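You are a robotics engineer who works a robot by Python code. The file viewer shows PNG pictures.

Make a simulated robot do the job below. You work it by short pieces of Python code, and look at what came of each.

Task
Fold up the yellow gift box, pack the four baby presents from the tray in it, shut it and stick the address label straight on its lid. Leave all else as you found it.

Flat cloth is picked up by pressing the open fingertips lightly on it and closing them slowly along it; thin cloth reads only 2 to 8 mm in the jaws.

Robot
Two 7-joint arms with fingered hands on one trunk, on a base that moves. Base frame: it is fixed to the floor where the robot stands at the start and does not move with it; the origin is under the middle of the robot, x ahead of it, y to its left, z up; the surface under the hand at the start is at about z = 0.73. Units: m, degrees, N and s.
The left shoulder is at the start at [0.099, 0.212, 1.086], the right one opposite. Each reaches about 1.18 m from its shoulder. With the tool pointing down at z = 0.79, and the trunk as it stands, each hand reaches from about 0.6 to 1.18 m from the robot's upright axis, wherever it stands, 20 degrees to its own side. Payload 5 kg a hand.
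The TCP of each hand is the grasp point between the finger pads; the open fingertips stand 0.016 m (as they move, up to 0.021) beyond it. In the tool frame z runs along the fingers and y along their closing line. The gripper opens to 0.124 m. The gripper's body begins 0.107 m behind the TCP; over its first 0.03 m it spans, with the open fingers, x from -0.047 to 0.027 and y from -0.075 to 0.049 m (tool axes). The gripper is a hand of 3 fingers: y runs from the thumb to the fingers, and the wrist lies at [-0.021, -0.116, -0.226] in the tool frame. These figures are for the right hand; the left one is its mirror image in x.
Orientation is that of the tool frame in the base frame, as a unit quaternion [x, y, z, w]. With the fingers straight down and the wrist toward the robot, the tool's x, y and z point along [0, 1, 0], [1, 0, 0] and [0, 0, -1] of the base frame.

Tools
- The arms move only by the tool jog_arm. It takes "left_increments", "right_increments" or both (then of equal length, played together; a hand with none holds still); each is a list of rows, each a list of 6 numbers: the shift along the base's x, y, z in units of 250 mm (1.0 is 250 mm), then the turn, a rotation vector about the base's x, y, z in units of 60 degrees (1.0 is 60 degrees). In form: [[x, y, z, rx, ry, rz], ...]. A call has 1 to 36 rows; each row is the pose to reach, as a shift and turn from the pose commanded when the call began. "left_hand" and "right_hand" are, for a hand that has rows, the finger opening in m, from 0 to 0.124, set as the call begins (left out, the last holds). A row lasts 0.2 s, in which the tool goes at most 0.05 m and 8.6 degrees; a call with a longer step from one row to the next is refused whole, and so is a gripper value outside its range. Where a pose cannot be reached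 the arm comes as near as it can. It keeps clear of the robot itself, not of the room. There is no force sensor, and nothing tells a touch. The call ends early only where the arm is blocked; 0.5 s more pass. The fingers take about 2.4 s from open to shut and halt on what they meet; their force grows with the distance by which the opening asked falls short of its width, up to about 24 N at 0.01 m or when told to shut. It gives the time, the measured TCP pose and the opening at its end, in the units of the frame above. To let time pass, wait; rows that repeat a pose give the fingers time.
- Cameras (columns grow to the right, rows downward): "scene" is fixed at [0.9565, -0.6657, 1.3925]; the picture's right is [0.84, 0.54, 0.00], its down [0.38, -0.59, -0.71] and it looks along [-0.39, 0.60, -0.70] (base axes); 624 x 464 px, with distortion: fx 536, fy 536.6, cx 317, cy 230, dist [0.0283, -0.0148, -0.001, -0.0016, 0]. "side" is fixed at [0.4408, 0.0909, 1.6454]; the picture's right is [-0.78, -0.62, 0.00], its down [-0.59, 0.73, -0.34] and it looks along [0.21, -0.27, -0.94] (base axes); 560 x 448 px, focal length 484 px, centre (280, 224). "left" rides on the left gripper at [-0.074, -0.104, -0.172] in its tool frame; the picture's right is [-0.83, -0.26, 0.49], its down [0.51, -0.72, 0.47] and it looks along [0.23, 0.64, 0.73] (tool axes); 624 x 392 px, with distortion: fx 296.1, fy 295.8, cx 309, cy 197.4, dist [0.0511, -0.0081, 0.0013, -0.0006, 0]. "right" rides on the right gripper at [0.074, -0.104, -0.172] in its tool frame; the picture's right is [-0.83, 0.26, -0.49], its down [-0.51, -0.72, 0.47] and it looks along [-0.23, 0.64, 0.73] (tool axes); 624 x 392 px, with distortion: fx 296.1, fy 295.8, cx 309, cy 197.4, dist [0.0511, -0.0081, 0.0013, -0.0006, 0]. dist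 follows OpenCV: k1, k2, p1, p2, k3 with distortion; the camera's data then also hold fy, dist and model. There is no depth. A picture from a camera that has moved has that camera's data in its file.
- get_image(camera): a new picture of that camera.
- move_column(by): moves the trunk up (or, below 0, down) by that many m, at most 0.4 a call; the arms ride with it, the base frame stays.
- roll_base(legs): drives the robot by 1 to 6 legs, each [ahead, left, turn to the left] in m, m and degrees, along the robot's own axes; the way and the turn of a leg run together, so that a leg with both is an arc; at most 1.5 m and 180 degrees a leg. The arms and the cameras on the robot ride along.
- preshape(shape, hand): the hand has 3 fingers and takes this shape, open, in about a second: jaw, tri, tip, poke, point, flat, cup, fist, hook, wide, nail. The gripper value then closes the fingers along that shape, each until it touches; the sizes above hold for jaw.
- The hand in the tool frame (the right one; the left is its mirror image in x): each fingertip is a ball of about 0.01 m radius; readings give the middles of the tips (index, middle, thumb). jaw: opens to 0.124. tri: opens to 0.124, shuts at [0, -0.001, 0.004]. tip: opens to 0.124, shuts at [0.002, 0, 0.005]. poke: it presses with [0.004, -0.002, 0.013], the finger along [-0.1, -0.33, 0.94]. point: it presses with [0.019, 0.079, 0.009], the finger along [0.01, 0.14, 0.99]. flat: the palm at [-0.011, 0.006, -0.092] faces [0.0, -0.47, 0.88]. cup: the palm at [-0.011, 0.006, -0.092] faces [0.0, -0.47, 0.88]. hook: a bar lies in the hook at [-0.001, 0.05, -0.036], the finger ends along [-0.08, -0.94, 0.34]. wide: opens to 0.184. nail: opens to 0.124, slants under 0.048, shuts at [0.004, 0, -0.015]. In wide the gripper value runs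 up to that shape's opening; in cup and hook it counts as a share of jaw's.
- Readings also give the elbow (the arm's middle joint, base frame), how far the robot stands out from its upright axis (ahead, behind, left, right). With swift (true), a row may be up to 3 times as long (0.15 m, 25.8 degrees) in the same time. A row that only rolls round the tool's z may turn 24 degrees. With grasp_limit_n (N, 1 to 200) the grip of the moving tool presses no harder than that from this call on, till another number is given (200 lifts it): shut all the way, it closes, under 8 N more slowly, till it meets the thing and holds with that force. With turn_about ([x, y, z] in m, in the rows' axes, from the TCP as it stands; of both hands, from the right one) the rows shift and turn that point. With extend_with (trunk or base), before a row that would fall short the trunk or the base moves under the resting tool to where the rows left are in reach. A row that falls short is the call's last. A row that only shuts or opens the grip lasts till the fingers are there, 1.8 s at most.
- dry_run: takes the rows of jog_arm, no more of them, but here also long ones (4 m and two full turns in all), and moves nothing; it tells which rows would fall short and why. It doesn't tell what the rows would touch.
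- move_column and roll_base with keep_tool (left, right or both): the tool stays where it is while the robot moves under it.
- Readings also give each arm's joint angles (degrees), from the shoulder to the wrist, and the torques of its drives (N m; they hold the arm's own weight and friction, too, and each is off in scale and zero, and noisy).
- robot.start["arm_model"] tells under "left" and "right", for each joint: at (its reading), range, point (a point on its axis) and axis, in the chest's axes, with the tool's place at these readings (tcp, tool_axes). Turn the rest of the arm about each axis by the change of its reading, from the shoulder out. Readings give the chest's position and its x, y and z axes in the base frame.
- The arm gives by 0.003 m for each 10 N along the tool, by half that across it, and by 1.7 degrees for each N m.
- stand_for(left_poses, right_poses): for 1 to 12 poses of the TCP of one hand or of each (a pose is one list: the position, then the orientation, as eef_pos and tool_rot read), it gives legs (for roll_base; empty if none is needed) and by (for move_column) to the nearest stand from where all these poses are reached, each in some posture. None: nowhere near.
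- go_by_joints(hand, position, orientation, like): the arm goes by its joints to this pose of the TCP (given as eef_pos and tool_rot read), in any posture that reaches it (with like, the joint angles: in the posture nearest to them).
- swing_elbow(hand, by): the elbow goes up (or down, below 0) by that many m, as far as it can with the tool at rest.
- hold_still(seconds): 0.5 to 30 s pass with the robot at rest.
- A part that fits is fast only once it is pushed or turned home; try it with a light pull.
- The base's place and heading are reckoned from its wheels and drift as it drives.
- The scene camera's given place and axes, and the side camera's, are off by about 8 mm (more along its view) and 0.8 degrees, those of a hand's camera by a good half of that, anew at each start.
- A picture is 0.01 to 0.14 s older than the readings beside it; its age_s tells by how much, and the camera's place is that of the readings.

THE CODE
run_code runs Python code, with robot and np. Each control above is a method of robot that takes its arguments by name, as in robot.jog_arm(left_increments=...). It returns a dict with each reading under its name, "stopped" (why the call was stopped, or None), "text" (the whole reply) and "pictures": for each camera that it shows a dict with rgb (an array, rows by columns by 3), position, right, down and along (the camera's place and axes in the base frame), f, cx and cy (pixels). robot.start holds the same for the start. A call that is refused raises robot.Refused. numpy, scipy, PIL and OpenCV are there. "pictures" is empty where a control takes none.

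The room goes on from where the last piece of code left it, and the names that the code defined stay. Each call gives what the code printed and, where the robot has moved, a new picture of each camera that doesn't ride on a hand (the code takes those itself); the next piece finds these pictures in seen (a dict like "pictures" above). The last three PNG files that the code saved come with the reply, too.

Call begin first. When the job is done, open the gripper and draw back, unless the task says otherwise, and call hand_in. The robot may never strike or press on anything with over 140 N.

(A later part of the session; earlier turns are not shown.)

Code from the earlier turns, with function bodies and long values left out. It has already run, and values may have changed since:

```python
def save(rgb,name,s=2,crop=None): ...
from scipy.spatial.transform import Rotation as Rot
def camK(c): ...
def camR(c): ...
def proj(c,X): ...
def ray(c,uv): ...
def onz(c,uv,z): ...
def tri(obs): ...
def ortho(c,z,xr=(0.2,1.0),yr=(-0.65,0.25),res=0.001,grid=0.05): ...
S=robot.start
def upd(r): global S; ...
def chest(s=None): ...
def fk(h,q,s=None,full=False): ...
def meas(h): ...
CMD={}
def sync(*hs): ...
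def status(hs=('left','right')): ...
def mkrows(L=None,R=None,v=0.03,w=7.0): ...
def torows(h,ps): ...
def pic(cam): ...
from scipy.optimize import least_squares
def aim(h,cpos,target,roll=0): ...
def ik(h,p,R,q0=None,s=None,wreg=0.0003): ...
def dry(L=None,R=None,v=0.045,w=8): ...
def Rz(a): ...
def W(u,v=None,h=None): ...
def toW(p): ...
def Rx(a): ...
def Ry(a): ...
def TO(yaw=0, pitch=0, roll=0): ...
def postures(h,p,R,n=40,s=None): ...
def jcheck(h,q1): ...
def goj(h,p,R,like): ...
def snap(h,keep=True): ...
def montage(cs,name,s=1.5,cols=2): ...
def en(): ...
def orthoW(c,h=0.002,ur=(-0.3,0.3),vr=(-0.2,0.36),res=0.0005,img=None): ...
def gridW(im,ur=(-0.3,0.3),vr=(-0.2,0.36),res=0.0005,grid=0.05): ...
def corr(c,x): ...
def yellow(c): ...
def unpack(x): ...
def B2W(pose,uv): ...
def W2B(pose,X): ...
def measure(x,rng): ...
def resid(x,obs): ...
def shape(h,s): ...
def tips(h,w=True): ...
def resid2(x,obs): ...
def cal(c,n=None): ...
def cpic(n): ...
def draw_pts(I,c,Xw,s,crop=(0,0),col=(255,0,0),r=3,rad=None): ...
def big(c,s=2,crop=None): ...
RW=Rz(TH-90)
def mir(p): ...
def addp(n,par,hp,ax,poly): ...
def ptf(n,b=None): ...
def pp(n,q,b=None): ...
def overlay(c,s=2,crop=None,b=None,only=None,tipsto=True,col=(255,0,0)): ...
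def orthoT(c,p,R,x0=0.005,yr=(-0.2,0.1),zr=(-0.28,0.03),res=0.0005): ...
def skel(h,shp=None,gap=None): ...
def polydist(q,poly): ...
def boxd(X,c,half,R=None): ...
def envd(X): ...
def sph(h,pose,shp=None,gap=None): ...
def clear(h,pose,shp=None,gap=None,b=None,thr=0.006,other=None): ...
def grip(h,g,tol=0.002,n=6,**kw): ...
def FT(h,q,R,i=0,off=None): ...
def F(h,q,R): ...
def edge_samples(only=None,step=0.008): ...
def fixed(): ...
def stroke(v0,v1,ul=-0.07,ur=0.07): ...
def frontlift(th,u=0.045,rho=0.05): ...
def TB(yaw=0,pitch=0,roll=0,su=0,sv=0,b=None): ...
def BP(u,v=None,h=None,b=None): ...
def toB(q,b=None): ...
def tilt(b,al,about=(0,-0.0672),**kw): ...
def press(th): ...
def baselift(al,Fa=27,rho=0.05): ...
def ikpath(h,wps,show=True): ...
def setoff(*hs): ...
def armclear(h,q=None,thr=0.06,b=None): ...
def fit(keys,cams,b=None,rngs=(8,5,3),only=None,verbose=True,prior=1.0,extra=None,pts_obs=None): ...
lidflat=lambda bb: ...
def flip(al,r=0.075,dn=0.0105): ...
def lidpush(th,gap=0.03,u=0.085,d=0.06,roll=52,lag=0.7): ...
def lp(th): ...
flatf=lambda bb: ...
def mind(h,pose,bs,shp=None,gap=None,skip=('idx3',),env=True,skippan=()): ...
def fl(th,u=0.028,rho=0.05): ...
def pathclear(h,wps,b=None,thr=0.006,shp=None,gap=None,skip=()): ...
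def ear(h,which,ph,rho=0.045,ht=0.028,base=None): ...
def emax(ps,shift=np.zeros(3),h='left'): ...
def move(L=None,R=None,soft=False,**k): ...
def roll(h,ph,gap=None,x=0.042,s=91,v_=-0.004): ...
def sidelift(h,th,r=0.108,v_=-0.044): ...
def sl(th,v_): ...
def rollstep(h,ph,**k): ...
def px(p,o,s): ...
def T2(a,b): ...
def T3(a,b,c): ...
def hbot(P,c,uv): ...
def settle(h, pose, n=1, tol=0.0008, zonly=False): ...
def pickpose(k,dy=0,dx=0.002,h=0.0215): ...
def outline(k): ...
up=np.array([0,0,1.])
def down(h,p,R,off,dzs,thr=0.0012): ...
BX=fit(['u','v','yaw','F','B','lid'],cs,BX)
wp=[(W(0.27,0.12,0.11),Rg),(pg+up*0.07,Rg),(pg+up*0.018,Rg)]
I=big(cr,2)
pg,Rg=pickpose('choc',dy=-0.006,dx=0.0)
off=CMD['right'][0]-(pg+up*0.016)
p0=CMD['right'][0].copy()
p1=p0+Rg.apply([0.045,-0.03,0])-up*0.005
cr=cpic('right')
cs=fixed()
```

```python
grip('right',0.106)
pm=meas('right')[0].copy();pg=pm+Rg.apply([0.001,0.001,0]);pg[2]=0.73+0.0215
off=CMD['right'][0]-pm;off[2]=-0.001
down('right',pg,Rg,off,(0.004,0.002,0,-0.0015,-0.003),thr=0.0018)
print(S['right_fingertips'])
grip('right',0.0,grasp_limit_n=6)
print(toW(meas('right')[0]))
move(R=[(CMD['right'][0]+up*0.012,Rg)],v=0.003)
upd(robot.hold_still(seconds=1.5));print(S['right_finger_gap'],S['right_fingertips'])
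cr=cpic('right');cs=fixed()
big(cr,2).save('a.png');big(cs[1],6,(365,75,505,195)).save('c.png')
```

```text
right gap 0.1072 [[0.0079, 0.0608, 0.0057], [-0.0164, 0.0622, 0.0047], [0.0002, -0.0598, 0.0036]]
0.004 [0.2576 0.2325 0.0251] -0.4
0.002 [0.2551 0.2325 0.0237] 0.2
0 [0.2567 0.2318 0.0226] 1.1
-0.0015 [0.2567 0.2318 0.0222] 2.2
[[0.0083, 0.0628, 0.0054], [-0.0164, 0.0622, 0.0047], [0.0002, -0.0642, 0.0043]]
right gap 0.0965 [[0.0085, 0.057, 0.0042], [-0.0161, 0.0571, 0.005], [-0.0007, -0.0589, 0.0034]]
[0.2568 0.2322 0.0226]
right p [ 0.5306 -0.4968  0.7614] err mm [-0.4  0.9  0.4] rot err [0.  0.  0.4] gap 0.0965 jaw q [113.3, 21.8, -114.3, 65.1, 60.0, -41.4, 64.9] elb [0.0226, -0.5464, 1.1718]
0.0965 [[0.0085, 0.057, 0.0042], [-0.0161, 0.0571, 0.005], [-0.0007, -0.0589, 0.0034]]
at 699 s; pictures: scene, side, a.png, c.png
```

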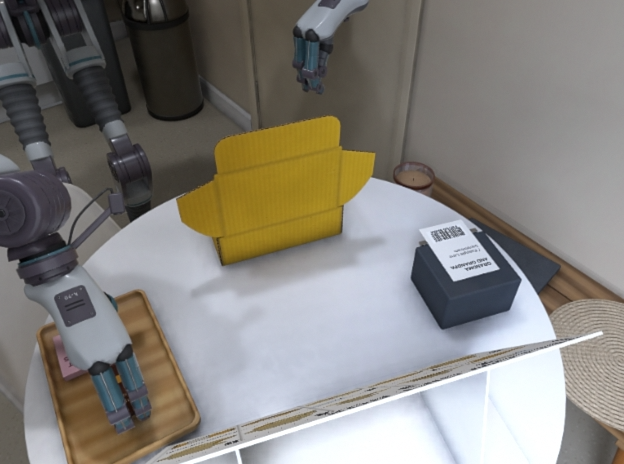

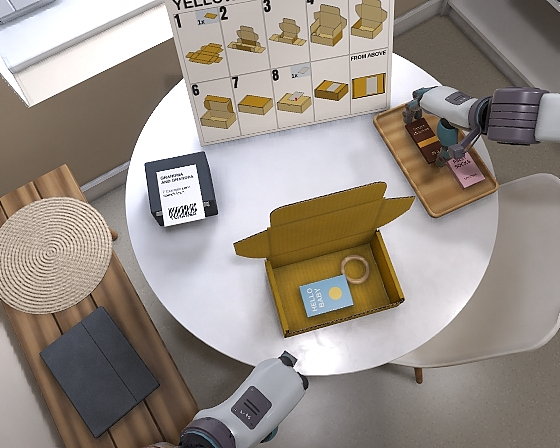

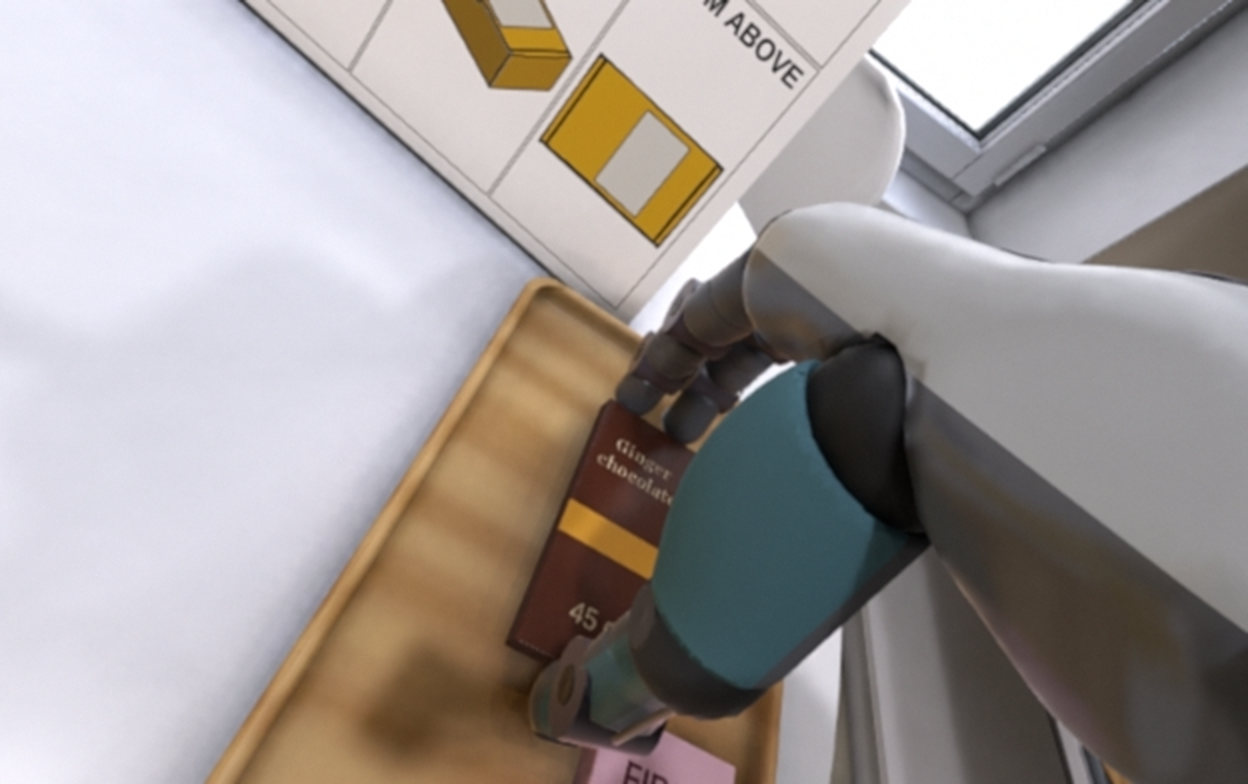

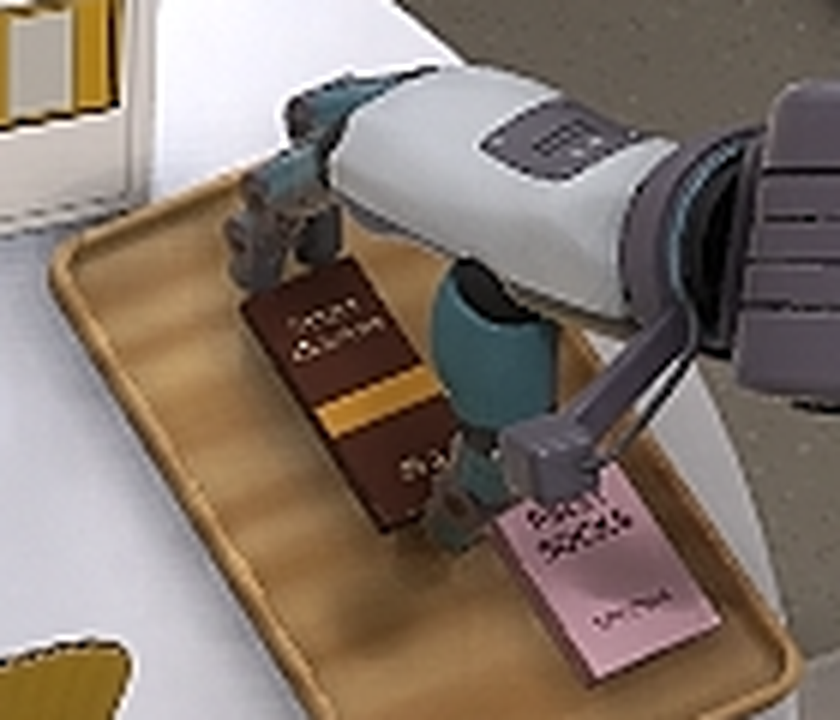

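```python
bk=np.array([toB(toW(onz(cs[1],px(p,(220,160),4),0.73+0.0115)).ravel()) for p in [(317,505),(498,458),(535,580),(352,628)]]);print(bk.round(4),bk.mean(0))
Rp=TB(90,0,-1)
pl=W(BP(-0.011,-0.014,0.0195+0.0085))
wp=[(CMD['right'][0]+up*0.03,Rg),(W(0.24,0.10,0.07),Rg),(W(0.21,-0.03,0.10),TO(40,0)),(W(BP(0.10,-0.03,0.105)),TB(75,0,-2)),(pl+up*0.077,Rp),(pl,Rp)]
pc=pathclear('right',wp,gap=0.105,thr=0.012,skip=('tray',));print(pc)
move(R=wp[:5],v=0.015,w=3.5);settle('right',wp[4]);off=CMD['right'][0]-wp[4][0]
move(R=[(pl+off+up*0.014,Rp)],v=0.01,quiet=True)
down('right',pl,Rp,off,(0.007,0.004,0.002,0.0,-0.002),thr=0.002)
cr=cpic('right');big(cr,2).save('a.png')
```

```text
[[-0.0572  0.0177  0.0115]
 [ 0.0328  0.0167  0.0115]
 [ 0.0313 -0.0439  0.0115]
 [-0.0577 -0.0426  0.0115]] [-0.0127 -0.013   0.0115]
{'base': ('mid3', 10.6, 0.98), 'tuck': ('wrist', 11.6, 0.98)}
right p [ 0.4896 -0.1048  0.8343] err mm [-1.4 -0.5 -0.7] rot err [ 0.  -0.1  0.1] gap 0.0394 jaw q [116.7, 7.7, -109.3, 74.6, 107.8, -35.3, -24.0] elb [0.0962, -0.4493, 1.2015]
right at [-0.0307 -0.0408  0.1067] target [-0.0293 -0.0404  0.105 ]
0.007 [-0.0305 -0.0415  0.0348] -0.2
0.004 [-0.031  -0.0402  0.0344] 2.4
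at 713 s; pictures: scene, side, a.png
```

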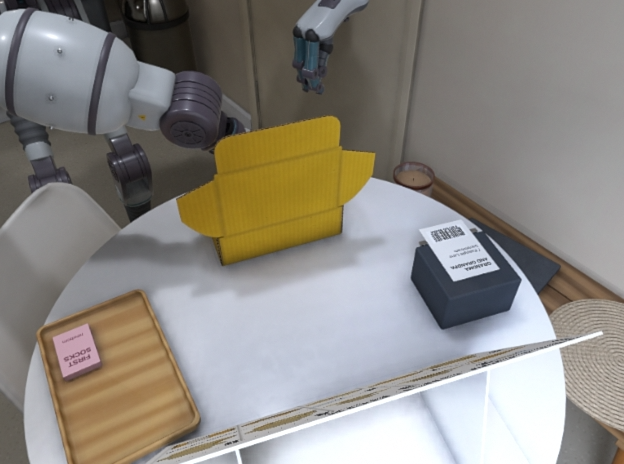

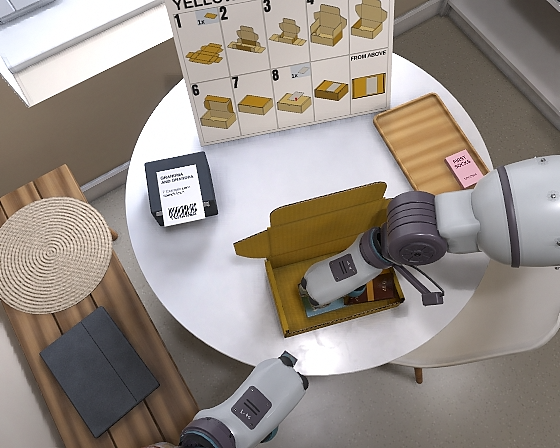

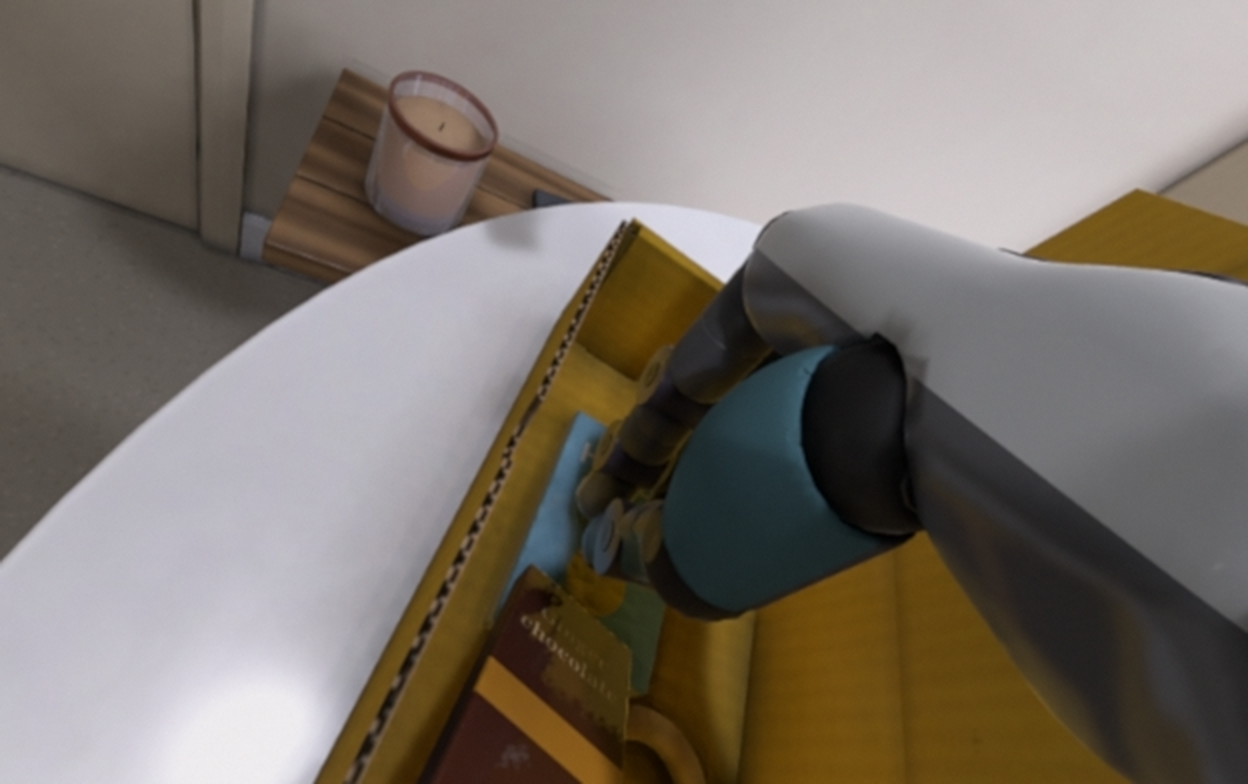

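```python
move(R=[(pl+off+up*0.02,Rp)],v=0.006,quiet=True,grasp_limit_n=200)
move(R=[(pl+up*0.09,Rp),(W(BP(0.06,-0.03,0.125)),TB(60,0,0))],v=0.02,w=5,quiet=True)
cr=cpic('right');big(cr,2).save('a.png')
move(R=[(W(0.21,-0.03,0.12),TO(40,0))],v=0.02,w=5,quiet=True)
cs=fixed();BX=fit(['u','v','yaw','F','B','lid'],cs,BX)
big(cs[1],7,(260,220,420,345)).save('b.png')
```

```text
{'u': -0.0191, 'v': -0.0258, 'yaw': 2.9, 'F': 83.1, 'B': 86.5, 'lid': -0.1} [155, 181] med 0.32
at 718 s; pictures: scene, side, a.png, b.png
```

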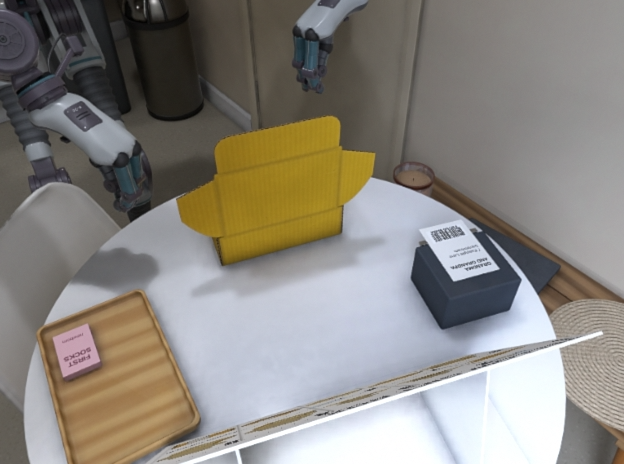

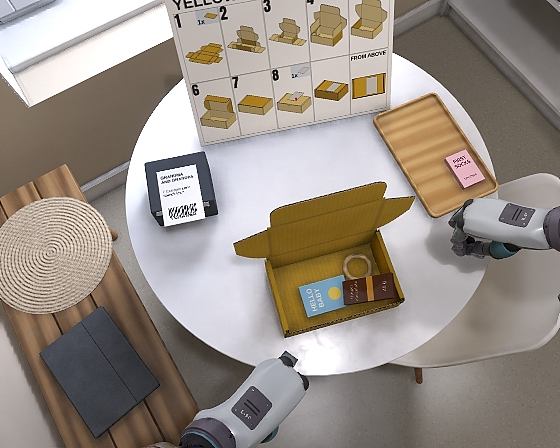

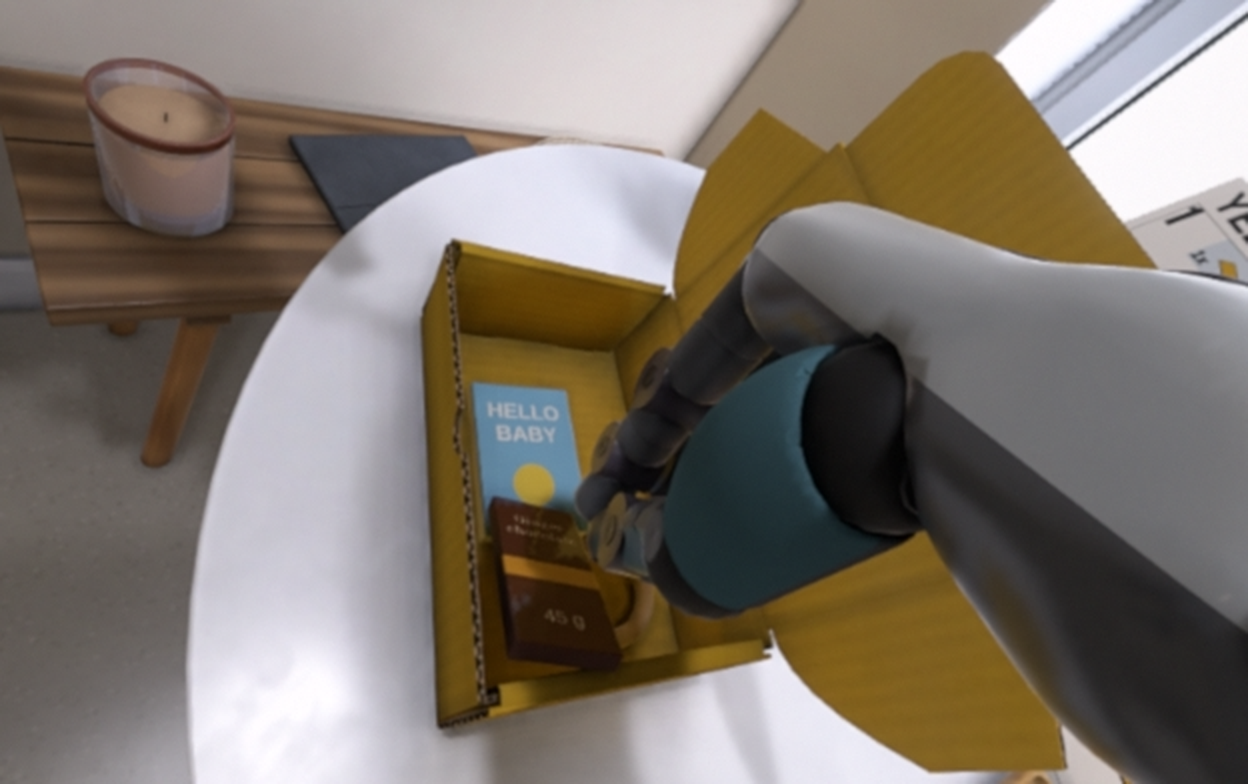

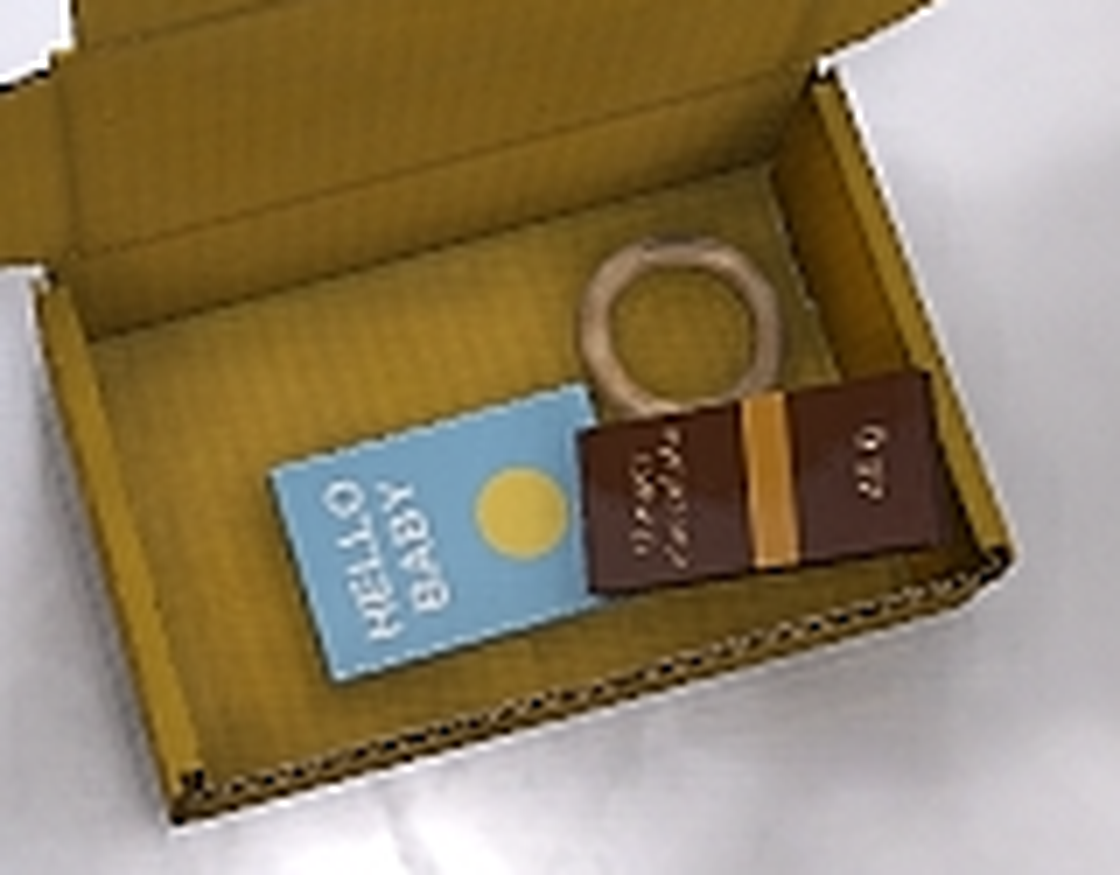

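```python
CH=[]
for a,b in [((590,592),(494,497)),((943,540),(515,657)),((927,372),(622,666)),((580,430),(575,513))]:
    r=tri([(cs[1],px(a,(260,220),7)),(cr,px(b,(0,0),2))]);CH.append(toB(toW(r[0])));print(CH[-1].round(4),np.round(r[1],4))
CH=np.array(CH);print(np.linalg.norm(CH-np.roll(CH,-1,0),axis=1))
big(cr,6,(230,230,350,350)).save('a.png')
```

```text
[ 0.0139 -0.0381  0.0188] [0.0016 0.0016]
[ 0.0949 -0.0569  0.0718] [0.0023 0.0023]
[ 0.1043 -0.0166  0.0792] [0.0025 0.0025]
[0.0246 0.004  0.0236] [0.0022 0.0022]
[0.0986 0.0421 0.0993 0.0437]
at 718 s; pictures: a.png
```

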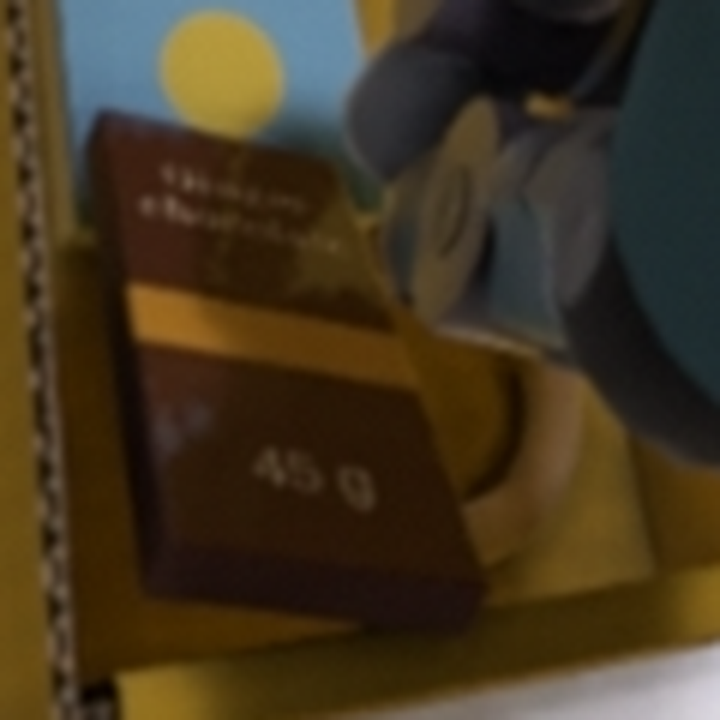

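```python
def barframe(CH):
    a=(CH[1]-CH[0]+CH[2]-CH[3])/2;a/=np.linalg.norm(a)
    w=(CH[3]-CH[0]+CH[2]-CH[1])/2;w-=a*(a@w);w/=np.linalg.norm(w);n=np.cross(a,w)
    return CH.mean(0),a,w,n
c,a,w,n=barframe(CH);print(c,a,w,n)
RB=RW*Rz(BX['yaw'])
def bargrasp(c,a,w,n,s=-0.024,depth=0.002,back=0.0,dy=0.0):
    R=RB*Rot.from_matrix(np.array([np.cross(w,-n),w,-n]).T)
    p=W(BP(c+a*s-n*depth+w*dy+n*back))-R.apply([0.002,0,0.0045])
    return p,R
g=bargrasp(c,a,w,n,dy=0.003)
for gp in(0.043,0.054): print(gp,clear('left',g,'jaw',gp,thr=0.015))
wp=[(W(BP(-0.04,-0.06,0.16)),TB(-14,0,-20)),bargrasp(c,a,w,n,back=0.085,dy=0.003),bargrasp(c,a,w,n,back=0.03,dy=0.003),g]
print(pathclear('left',wp,gap=0.054,thr=0.015));ikpath('left',wp);print([round(emax(p)[0],3) for p in wp])
```

```text
[ 0.0594 -0.0269  0.0484] [ 0.8121 -0.1994  0.5484] [0.1726 0.9798 0.1008] [-0.5575  0.0128  0.8301]
0.043 {'F': ('thb2', 5.7)}
0.054 {'F': ('thb3', 2.2)}
{'F': ('thb3', 2.2, 0.97)}
   [ 59.  54. -25. 105.  76. -67.  11.] 0.0 0.0 [-0.27 -0.6   0.26] {}
   [ 54.  46. -23.  97.  81. -58.   6.] 0.0 0.0 [-0.22 -0.59  0.2 ] {}
   [ 52.  43. -25.  96.  78. -54.   6.] 0.0 0.0 [-0.21 -0.59  0.18] {}
   [ 51.  42. -26.  96.  76. -53.   6.] 0.0 0.0 [-0.2  -0.59  0.17] {}
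[0.52, 0.498, 0.483, 0.473]
at 718 s; pictures: none, as the robot has not moved
```

```python
move(L=wp[:1],lg=0.054,v=0.02,w=5,quiet=True);grip('left',0.054)
move(L=wp[1:2],v=0.015,quiet=True);settle('left',wp[1])
cl=cpic('left');cs=fixed()
I=overlay(cl,2,None,BX,only=['F','base']);draw_pts(I,cl,np.array([BP(p) for p in CH]),2,np.zeros(2),col=(0,255,255),rad=0.002);I.save('a.png')
```

```text
left gap 0.0533 [[-0.0074, 0.036, 0.0052], [0.0157, 0.0358, 0.0043], [0.0003, -0.0379, 0.0026]]
left at [-0.0246 -0.0457  0.1095] target [-0.0248 -0.0446  0.1092]
at 723 s; pictures: scene, side, a.png
```

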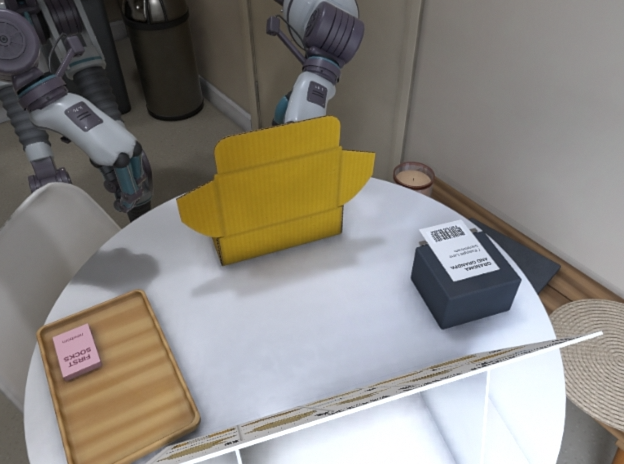

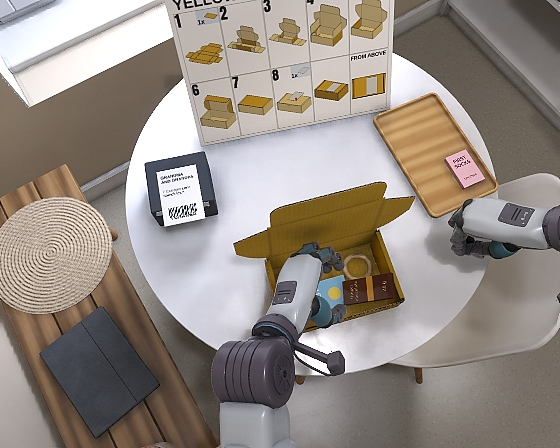

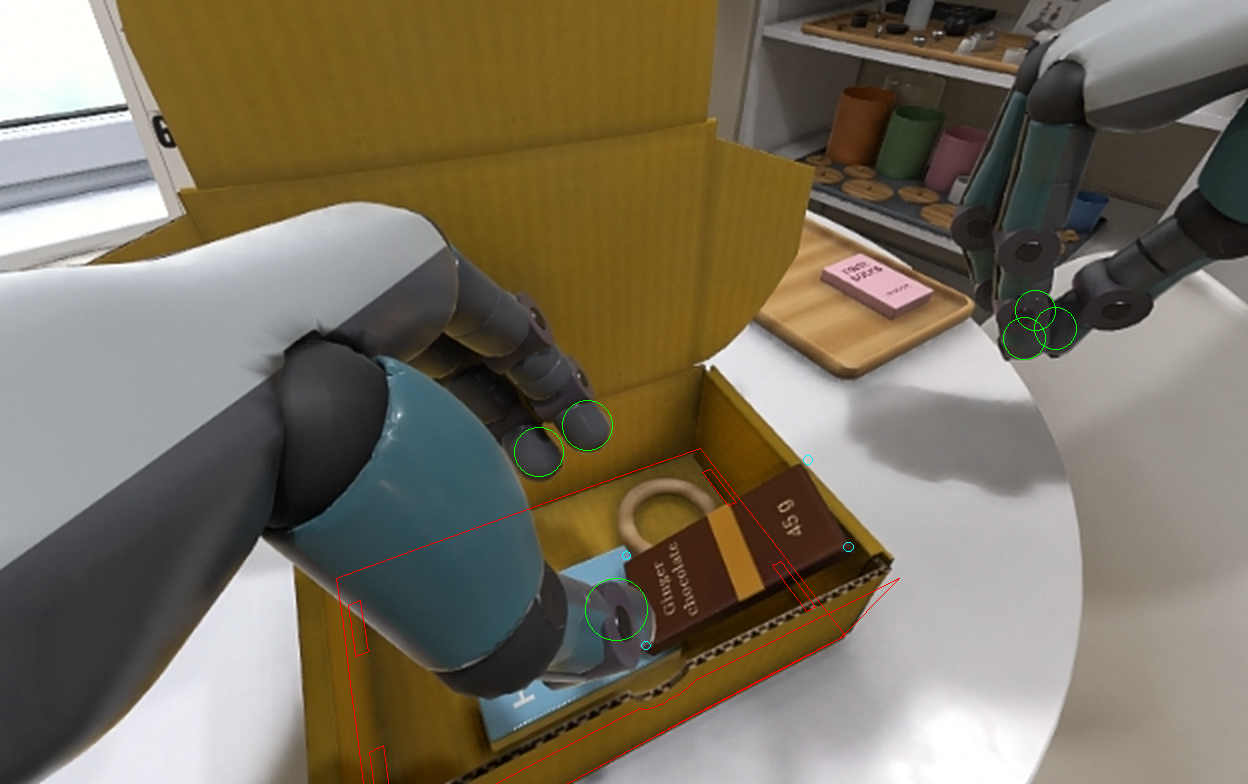

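```python
obsL=[(652,645),(845,541),(803,465),(624,563)];obsS=[(590,592),(943,540),(927,372),(580,430)];obsR=[(494,497),(515,657),(622,666),(575,513)]
LOC=np.array([[-1,-1,0],[1,-1,0],[1,1,0],[-1,1,0]])*[0.0495,0.0215,0]
def resb(x):
    P=x[:3]+Rot.from_rotvec(x[3:]).apply(LOC);X=W(np.array([BP(p) for p in P]))
    return np.r_[(proj(cl,X)-np.array([px(o,(0,0),2) for o in obsL])).ravel(),(proj(cs[1],X)-np.array([px(o,(260,220),7) for o in obsS])).ravel(),0.5*(proj(cr,X)-np.array([px(o,(0,0),2) for o in obsR])).ravel()]
o=least_squares(resb,np.r_[c,Rot.from_matrix(np.array([a,w,n]).T).as_rotvec()]);print(o.fun.round(1))
CH=o.x[:3]+Rot.from_rotvec(o.x[3:]).apply(LOC);print(CH.round(4));c,a,w,n=barframe(CH)
BX['F']=88.5
g=bargrasp(c,a,w,n,dy=0.003)
for gp in(0.043,0.05,0.054): print(gp,clear('left',g,'jaw',gp,thr=0.015))
I=overlay(cl,2,None,BX,only=['F','base','sR']);draw_pts(I,cl,np.array([BP(p) for p in CH]),2,np.zeros(2),col=(0,255,255),rad=0.002);I.crop((400,300,1000,784)).resize((1200,968)).save('a.png')
```

```text
[-1.8  0.1  1.8  0.7 -0.9 -0.3  0.9 -0.6  0.6 -0.9  0.6 -2.1 -0.4 -1.8 -0.2 -0.3 -0.8  0.4 -0.3 -0.7 -1.6 -0.6 -2.1  0.2]
[[ 0.015  -0.0381  0.0183]
 [ 0.0953 -0.0559  0.0734]
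 [ 0.1045 -0.0139  0.0735]
 [ 0.0242  0.0039  0.0184]]
0.043 {'table': ('mid3', 12.7), 'base': ('mid3', 10.0), 'F': ('thb2', 4.4)}
0.05 {'table': ('mid3', 12.7), 'base': ('mid3', 10.0), 'F': ('thb3', 1.8)}
0.054 {'table': ('mid3', 12.7), 'base': ('mid3', 10.0), 'F': ('thb3', -0.1)}
at 723 s; pictures: a.png
```

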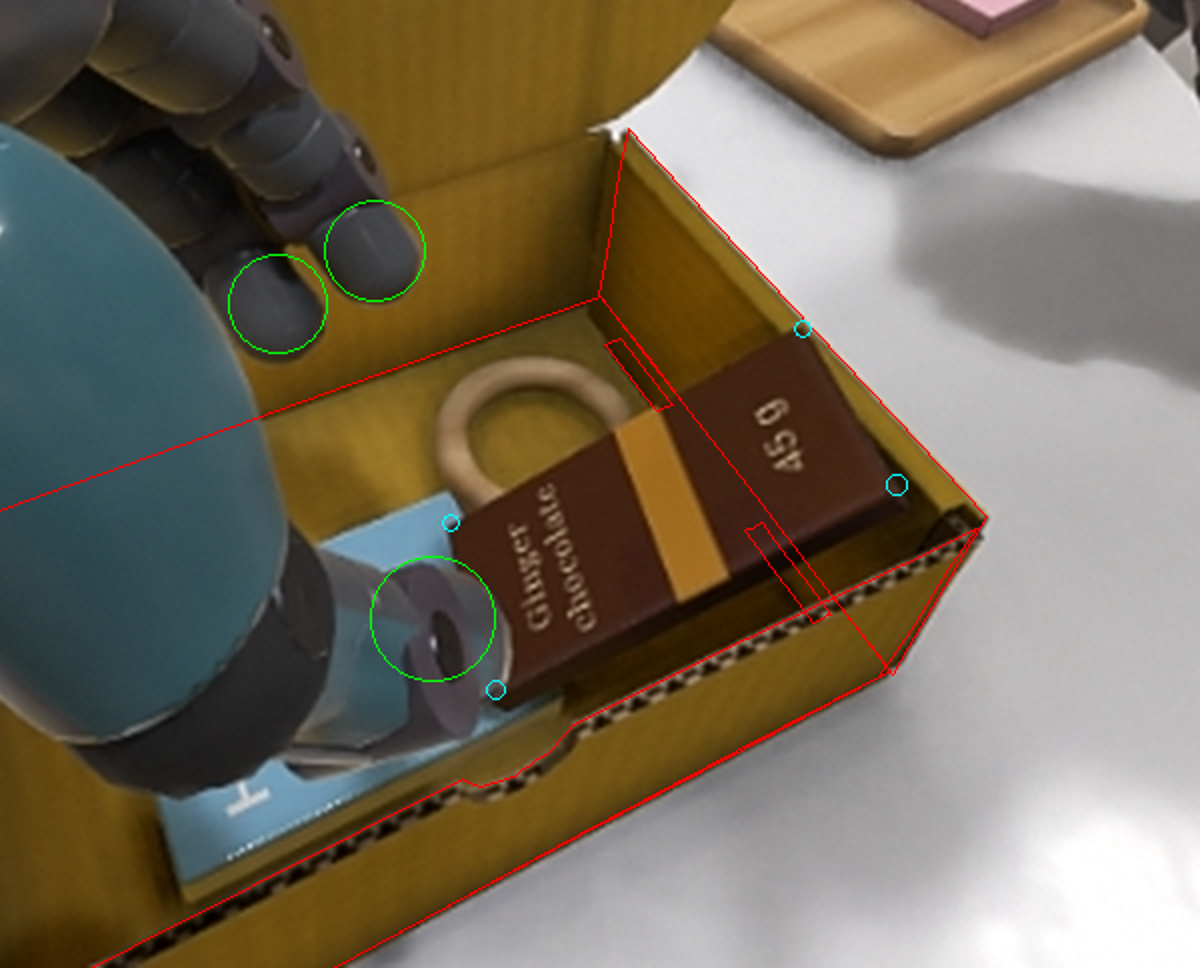

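```python
BX['F']=87.5
def bg(back,dy=0.004,lean=4):
    Rl=Rot.from_rotvec(a*np.radians(-lean));w2=Rl.apply(w);n2=Rl.apply(n)
    R=RB*Rot.from_matrix(np.array([np.cross(w2,-n2),w2,-n2]).T)
    return W(BP(c+a*(-0.024)-n*0.0025+w*dy+n2*back))-R.apply([0.002,0,0.0045]),R
print(clear('left',bg(0),'jaw',0.054,thr=0.015),toB(toW(bg(0)[0]+bg(0)[1].apply([0,0,-0.1]))))
move(L=[bg(0.075,0.010),bg(0.022,0.008)],v=0.008,quiet=True);settle('left',bg(0.022,0.008));off=CMD['left'][0]-bg(0.022,0.008)[0]
for bk_,dy in((0.014,0.004),(0.007,0.004),(0.0,0.004)):
    p_,R_=bg(bk_,dy);move(L=[(p_+off,R_)],v=0.004,hold=1,quiet=True);print(bk_,((meas('left')[0]-p_)*1000).round(1),S['left_fingertips'])
cl=cpic('left');cs=fixed()
big(cl,2).save('a.png');overlay(cs[1],6,(260,220,420,345),only=['F','base']).save('b.png')
```

```text
{'table': ('mid3', 10.2), 'base': ('mid3', 7.5), 'F': ('thb3', 2.0)} [-0.0111  0.0009  0.1182]
left at [ 0.0104 -0.0334  0.0533] target [ 0.0123 -0.0339  0.0535]
0.014 [ 1.  -0.3  1.7] [[-0.0074, 0.036, 0.0052], [0.0157, 0.0358, 0.0043], [0.0004, -0.0373, 0.0027]]
0.007 [0.7 1.5 0.8] [[-0.0074, 0.036, 0.0052], [0.0155, 0.0371, 0.0053], [-0.001, -0.0387, 0.0031]]
0.0 [0.8 0.6 5.1] [[-0.0074, 0.036, 0.0052], [0.0151, 0.0359, 0.0044], [-0.0005, -0.0383, 0.0048]]
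at 730 s; pictures: scene, side, a.png, b.png
```

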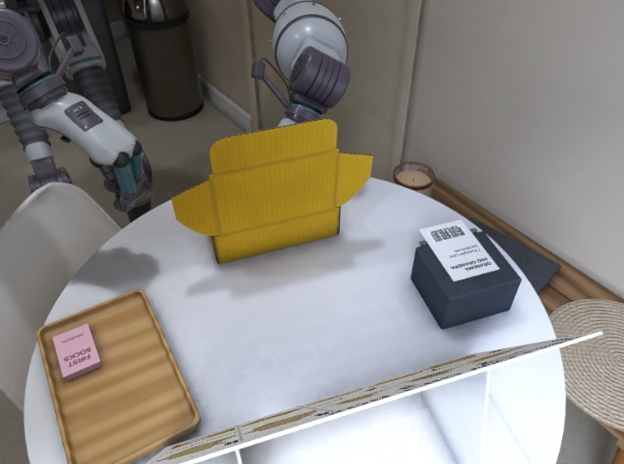

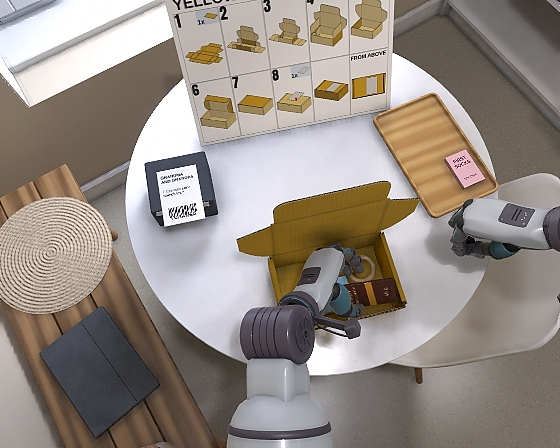

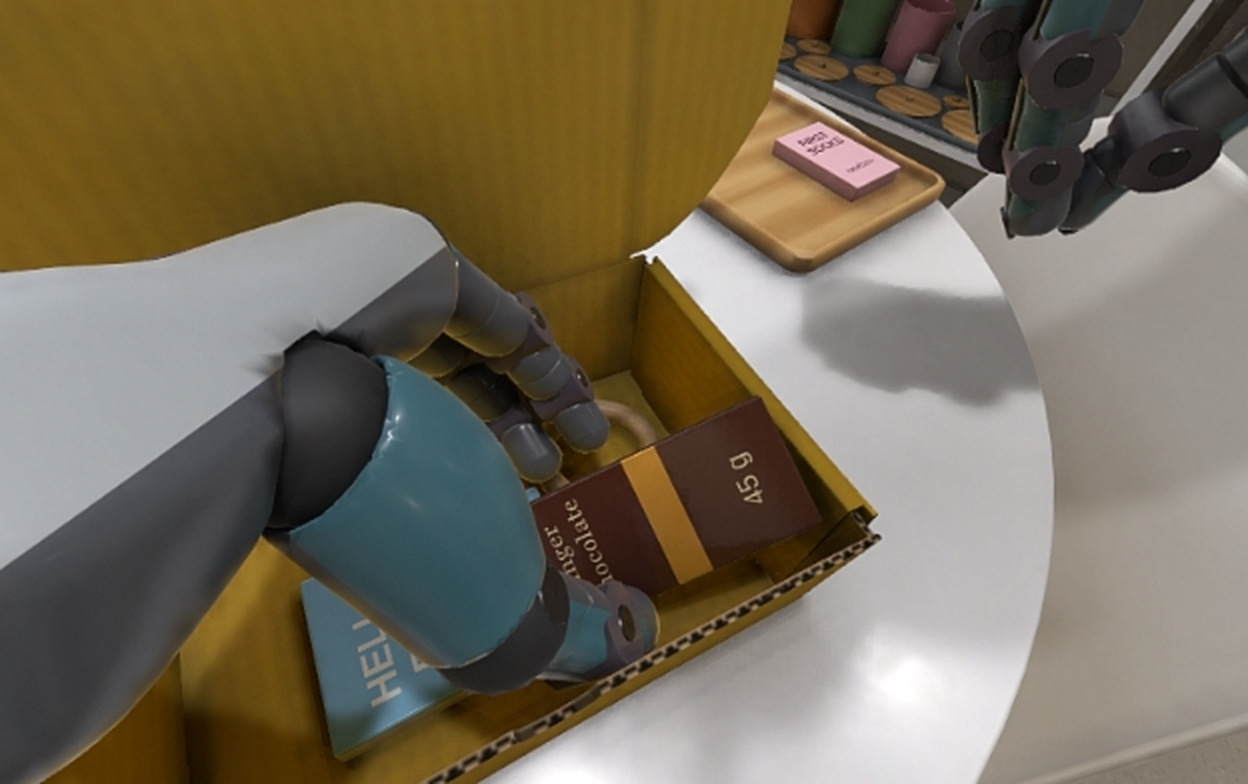

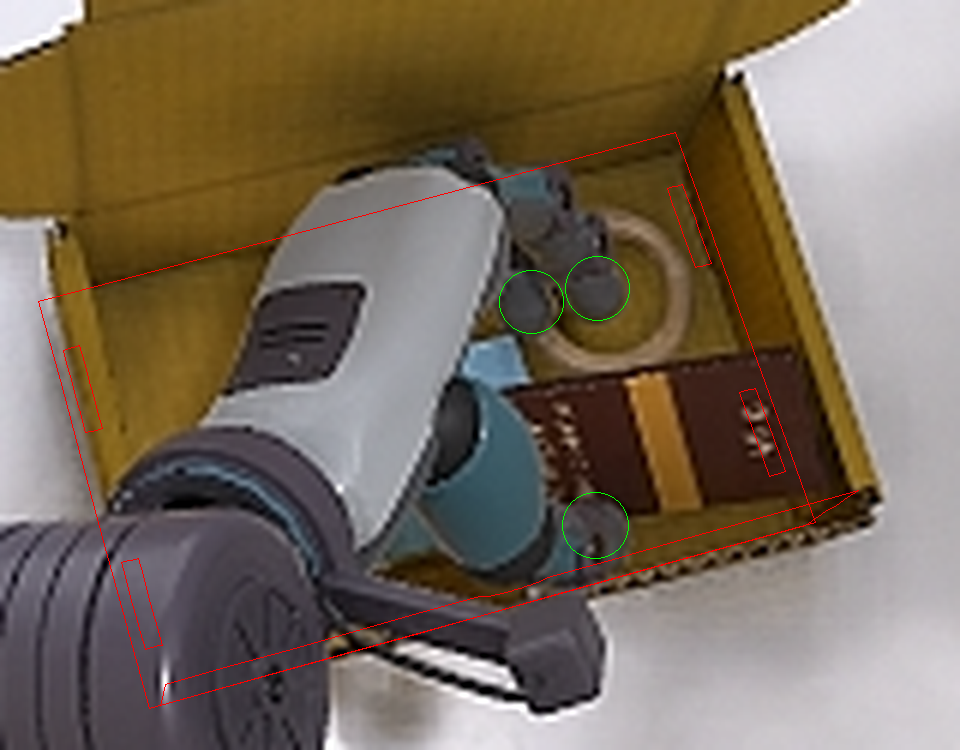

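```python
p_,R_=bg(0.007,0.004);move(L=[(p_+off,R_)],v=0.003,hold=1)
cl=cpic('left');cs=fixed()
BX=fit(['u','v','yaw','B','lid'],cs+[cl],BX,rngs=(10,6,3))
overlay(cl,4,(200,150,480,392),only=['F','base','sR']).save('a.png');overlay(cs[1],7,(270,225,420,345),only=['F','base']).save('b.png')
print([toB(t).round(4) for t in tips('left')])
```

```text
left p [ 0.4607 -0.1435  0.7721] err mm [-0.4 -2.1  2.1] rot err [-0.1  0.   0.1] gap 0.0545 jaw q [59.3, 42.7, -33.1, 89.9, 81.1, -60.9, 6.4] elb [0.1968, 0.3527, 0.9235]
{'u': -0.0159, 'v': -0.028, 'yaw': 0.9, 'B': 86.4, 'lid': -1.6} [154, 139, 80] med 0.31
[array([0.0525, 0.0205, 0.0399]), array([0.0337, 0.025 , 0.027 ]), array([ 0.029 , -0.0504,  0.0405])]
at 731 s; pictures: scene, side, a.png, b.png
```

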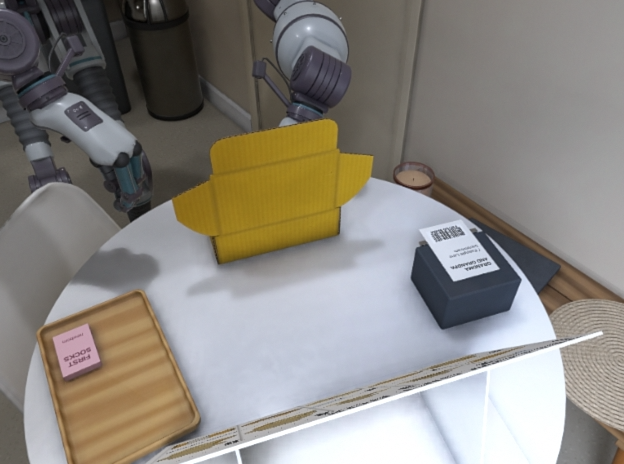

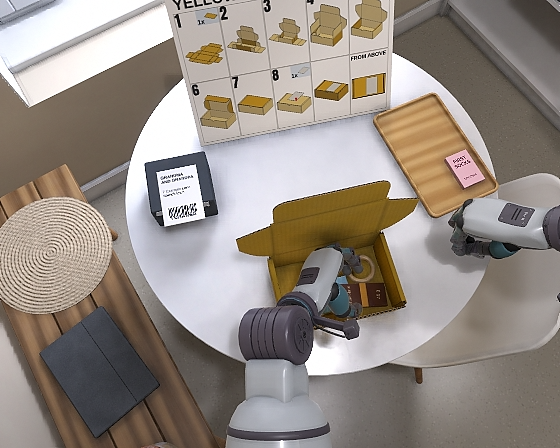

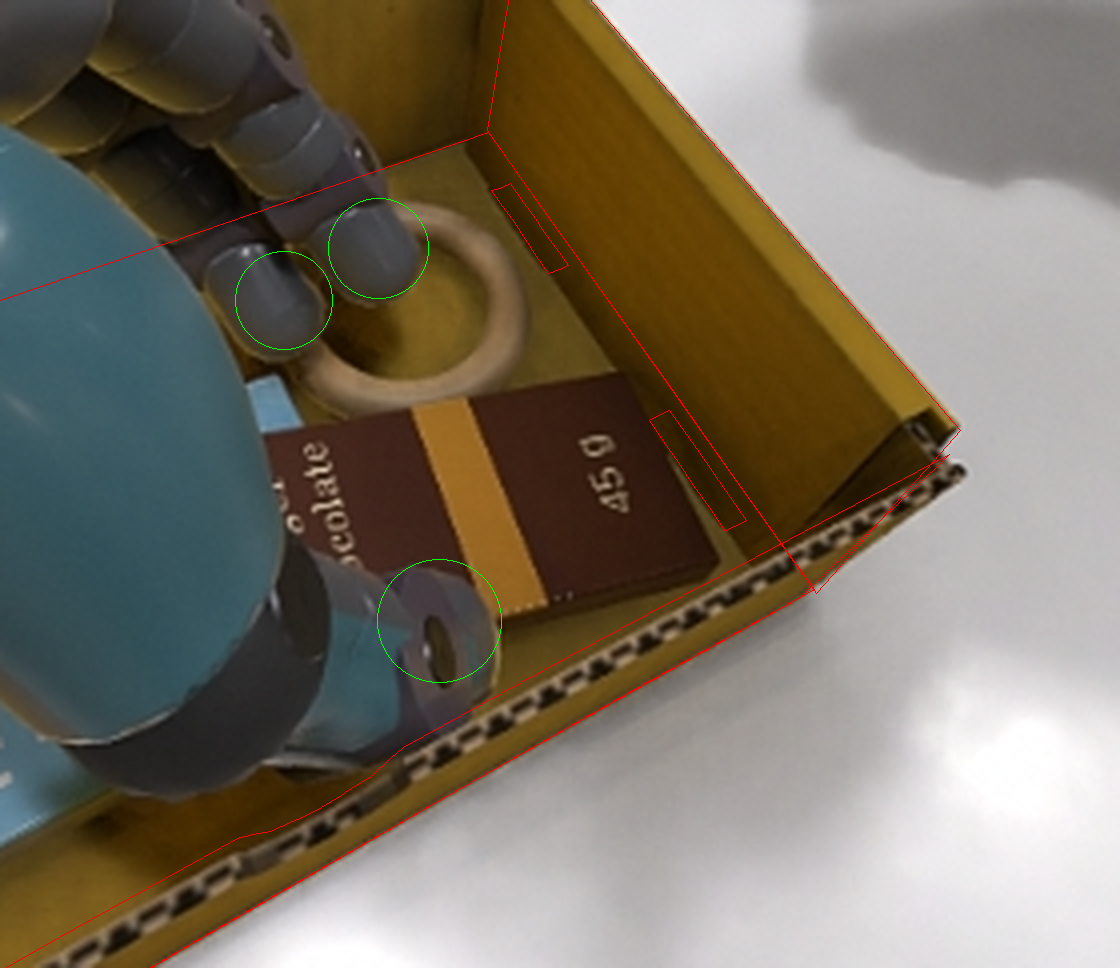

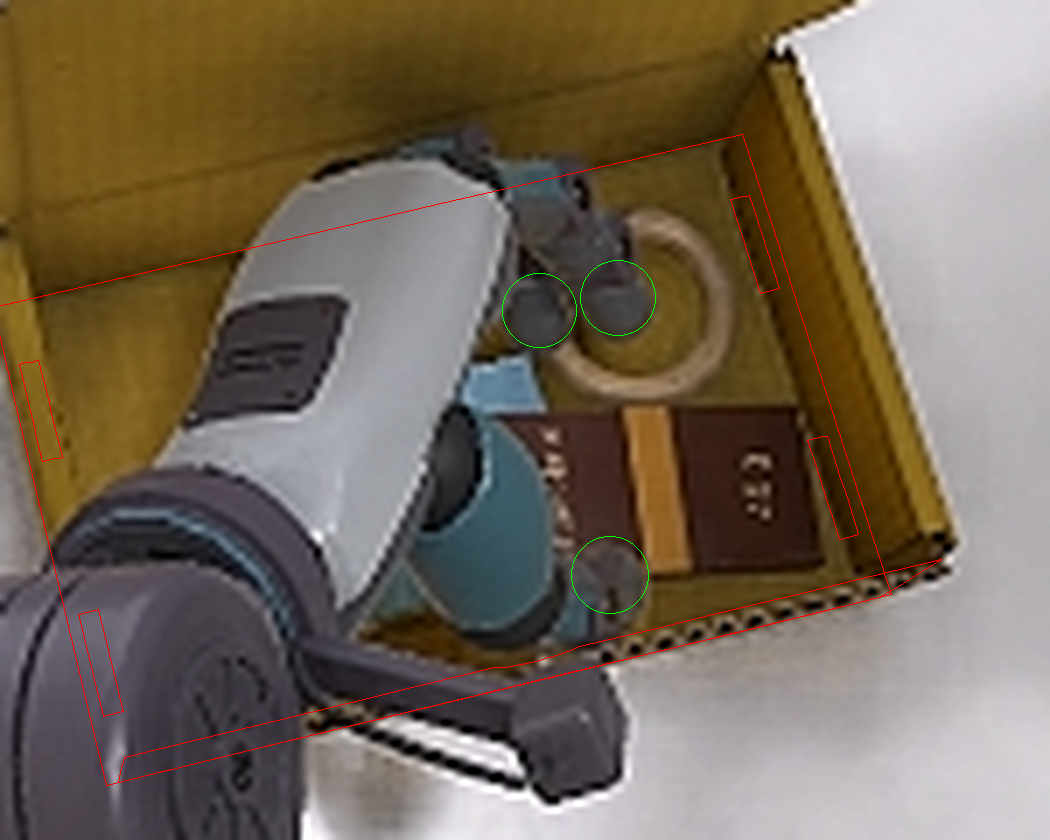

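```python
p0,R0=CMD['left']
bv=RB.apply([0,1,0])
p1=p0+bv*0.007+R0.apply([0,0,-0.006]);p2=p1+bv*0.006+R0.apply([0,0,-0.07])
move(L=[(p1,R0)],v=0.003,quiet=True);move(L=[(p2,R0)],v=0.012,quiet=True)
cl=cpic('left')
move(L=[(W(BP(-0.06,-0.08,0.16)),TB(-25,0,-15)),(W(BP(-0.14,-0.13,0.17)),TB(-40,10))],v=0.02,quiet=True)
cs=fixed();cl2=cpic('left')
BX=fit(['u','v','yaw','F','B','lid'],cs+[cl,cl2],BX,rngs=(8,5,3))
RB=RW*Rz(BX['yaw'])
overlay(cl,4,(200,150,480,392),only=['F','base','sR']).save('a.png');overlay(cs[1],7,(260,220,420,345),only=['F','base']).save('b.png');overlay(cl2,2,None,only=['F','base','sL']).save('c.png')
```

```text
{'u': -0.0199, 'v': -0.0077, 'yaw': 0.8, 'F': 86.9, 'B': 87.0, 'lid': -2.2} [153, 184, 104, 112] med 0.45
at 737 s; pictures: scene, side, a.png, b.png, c.png
```

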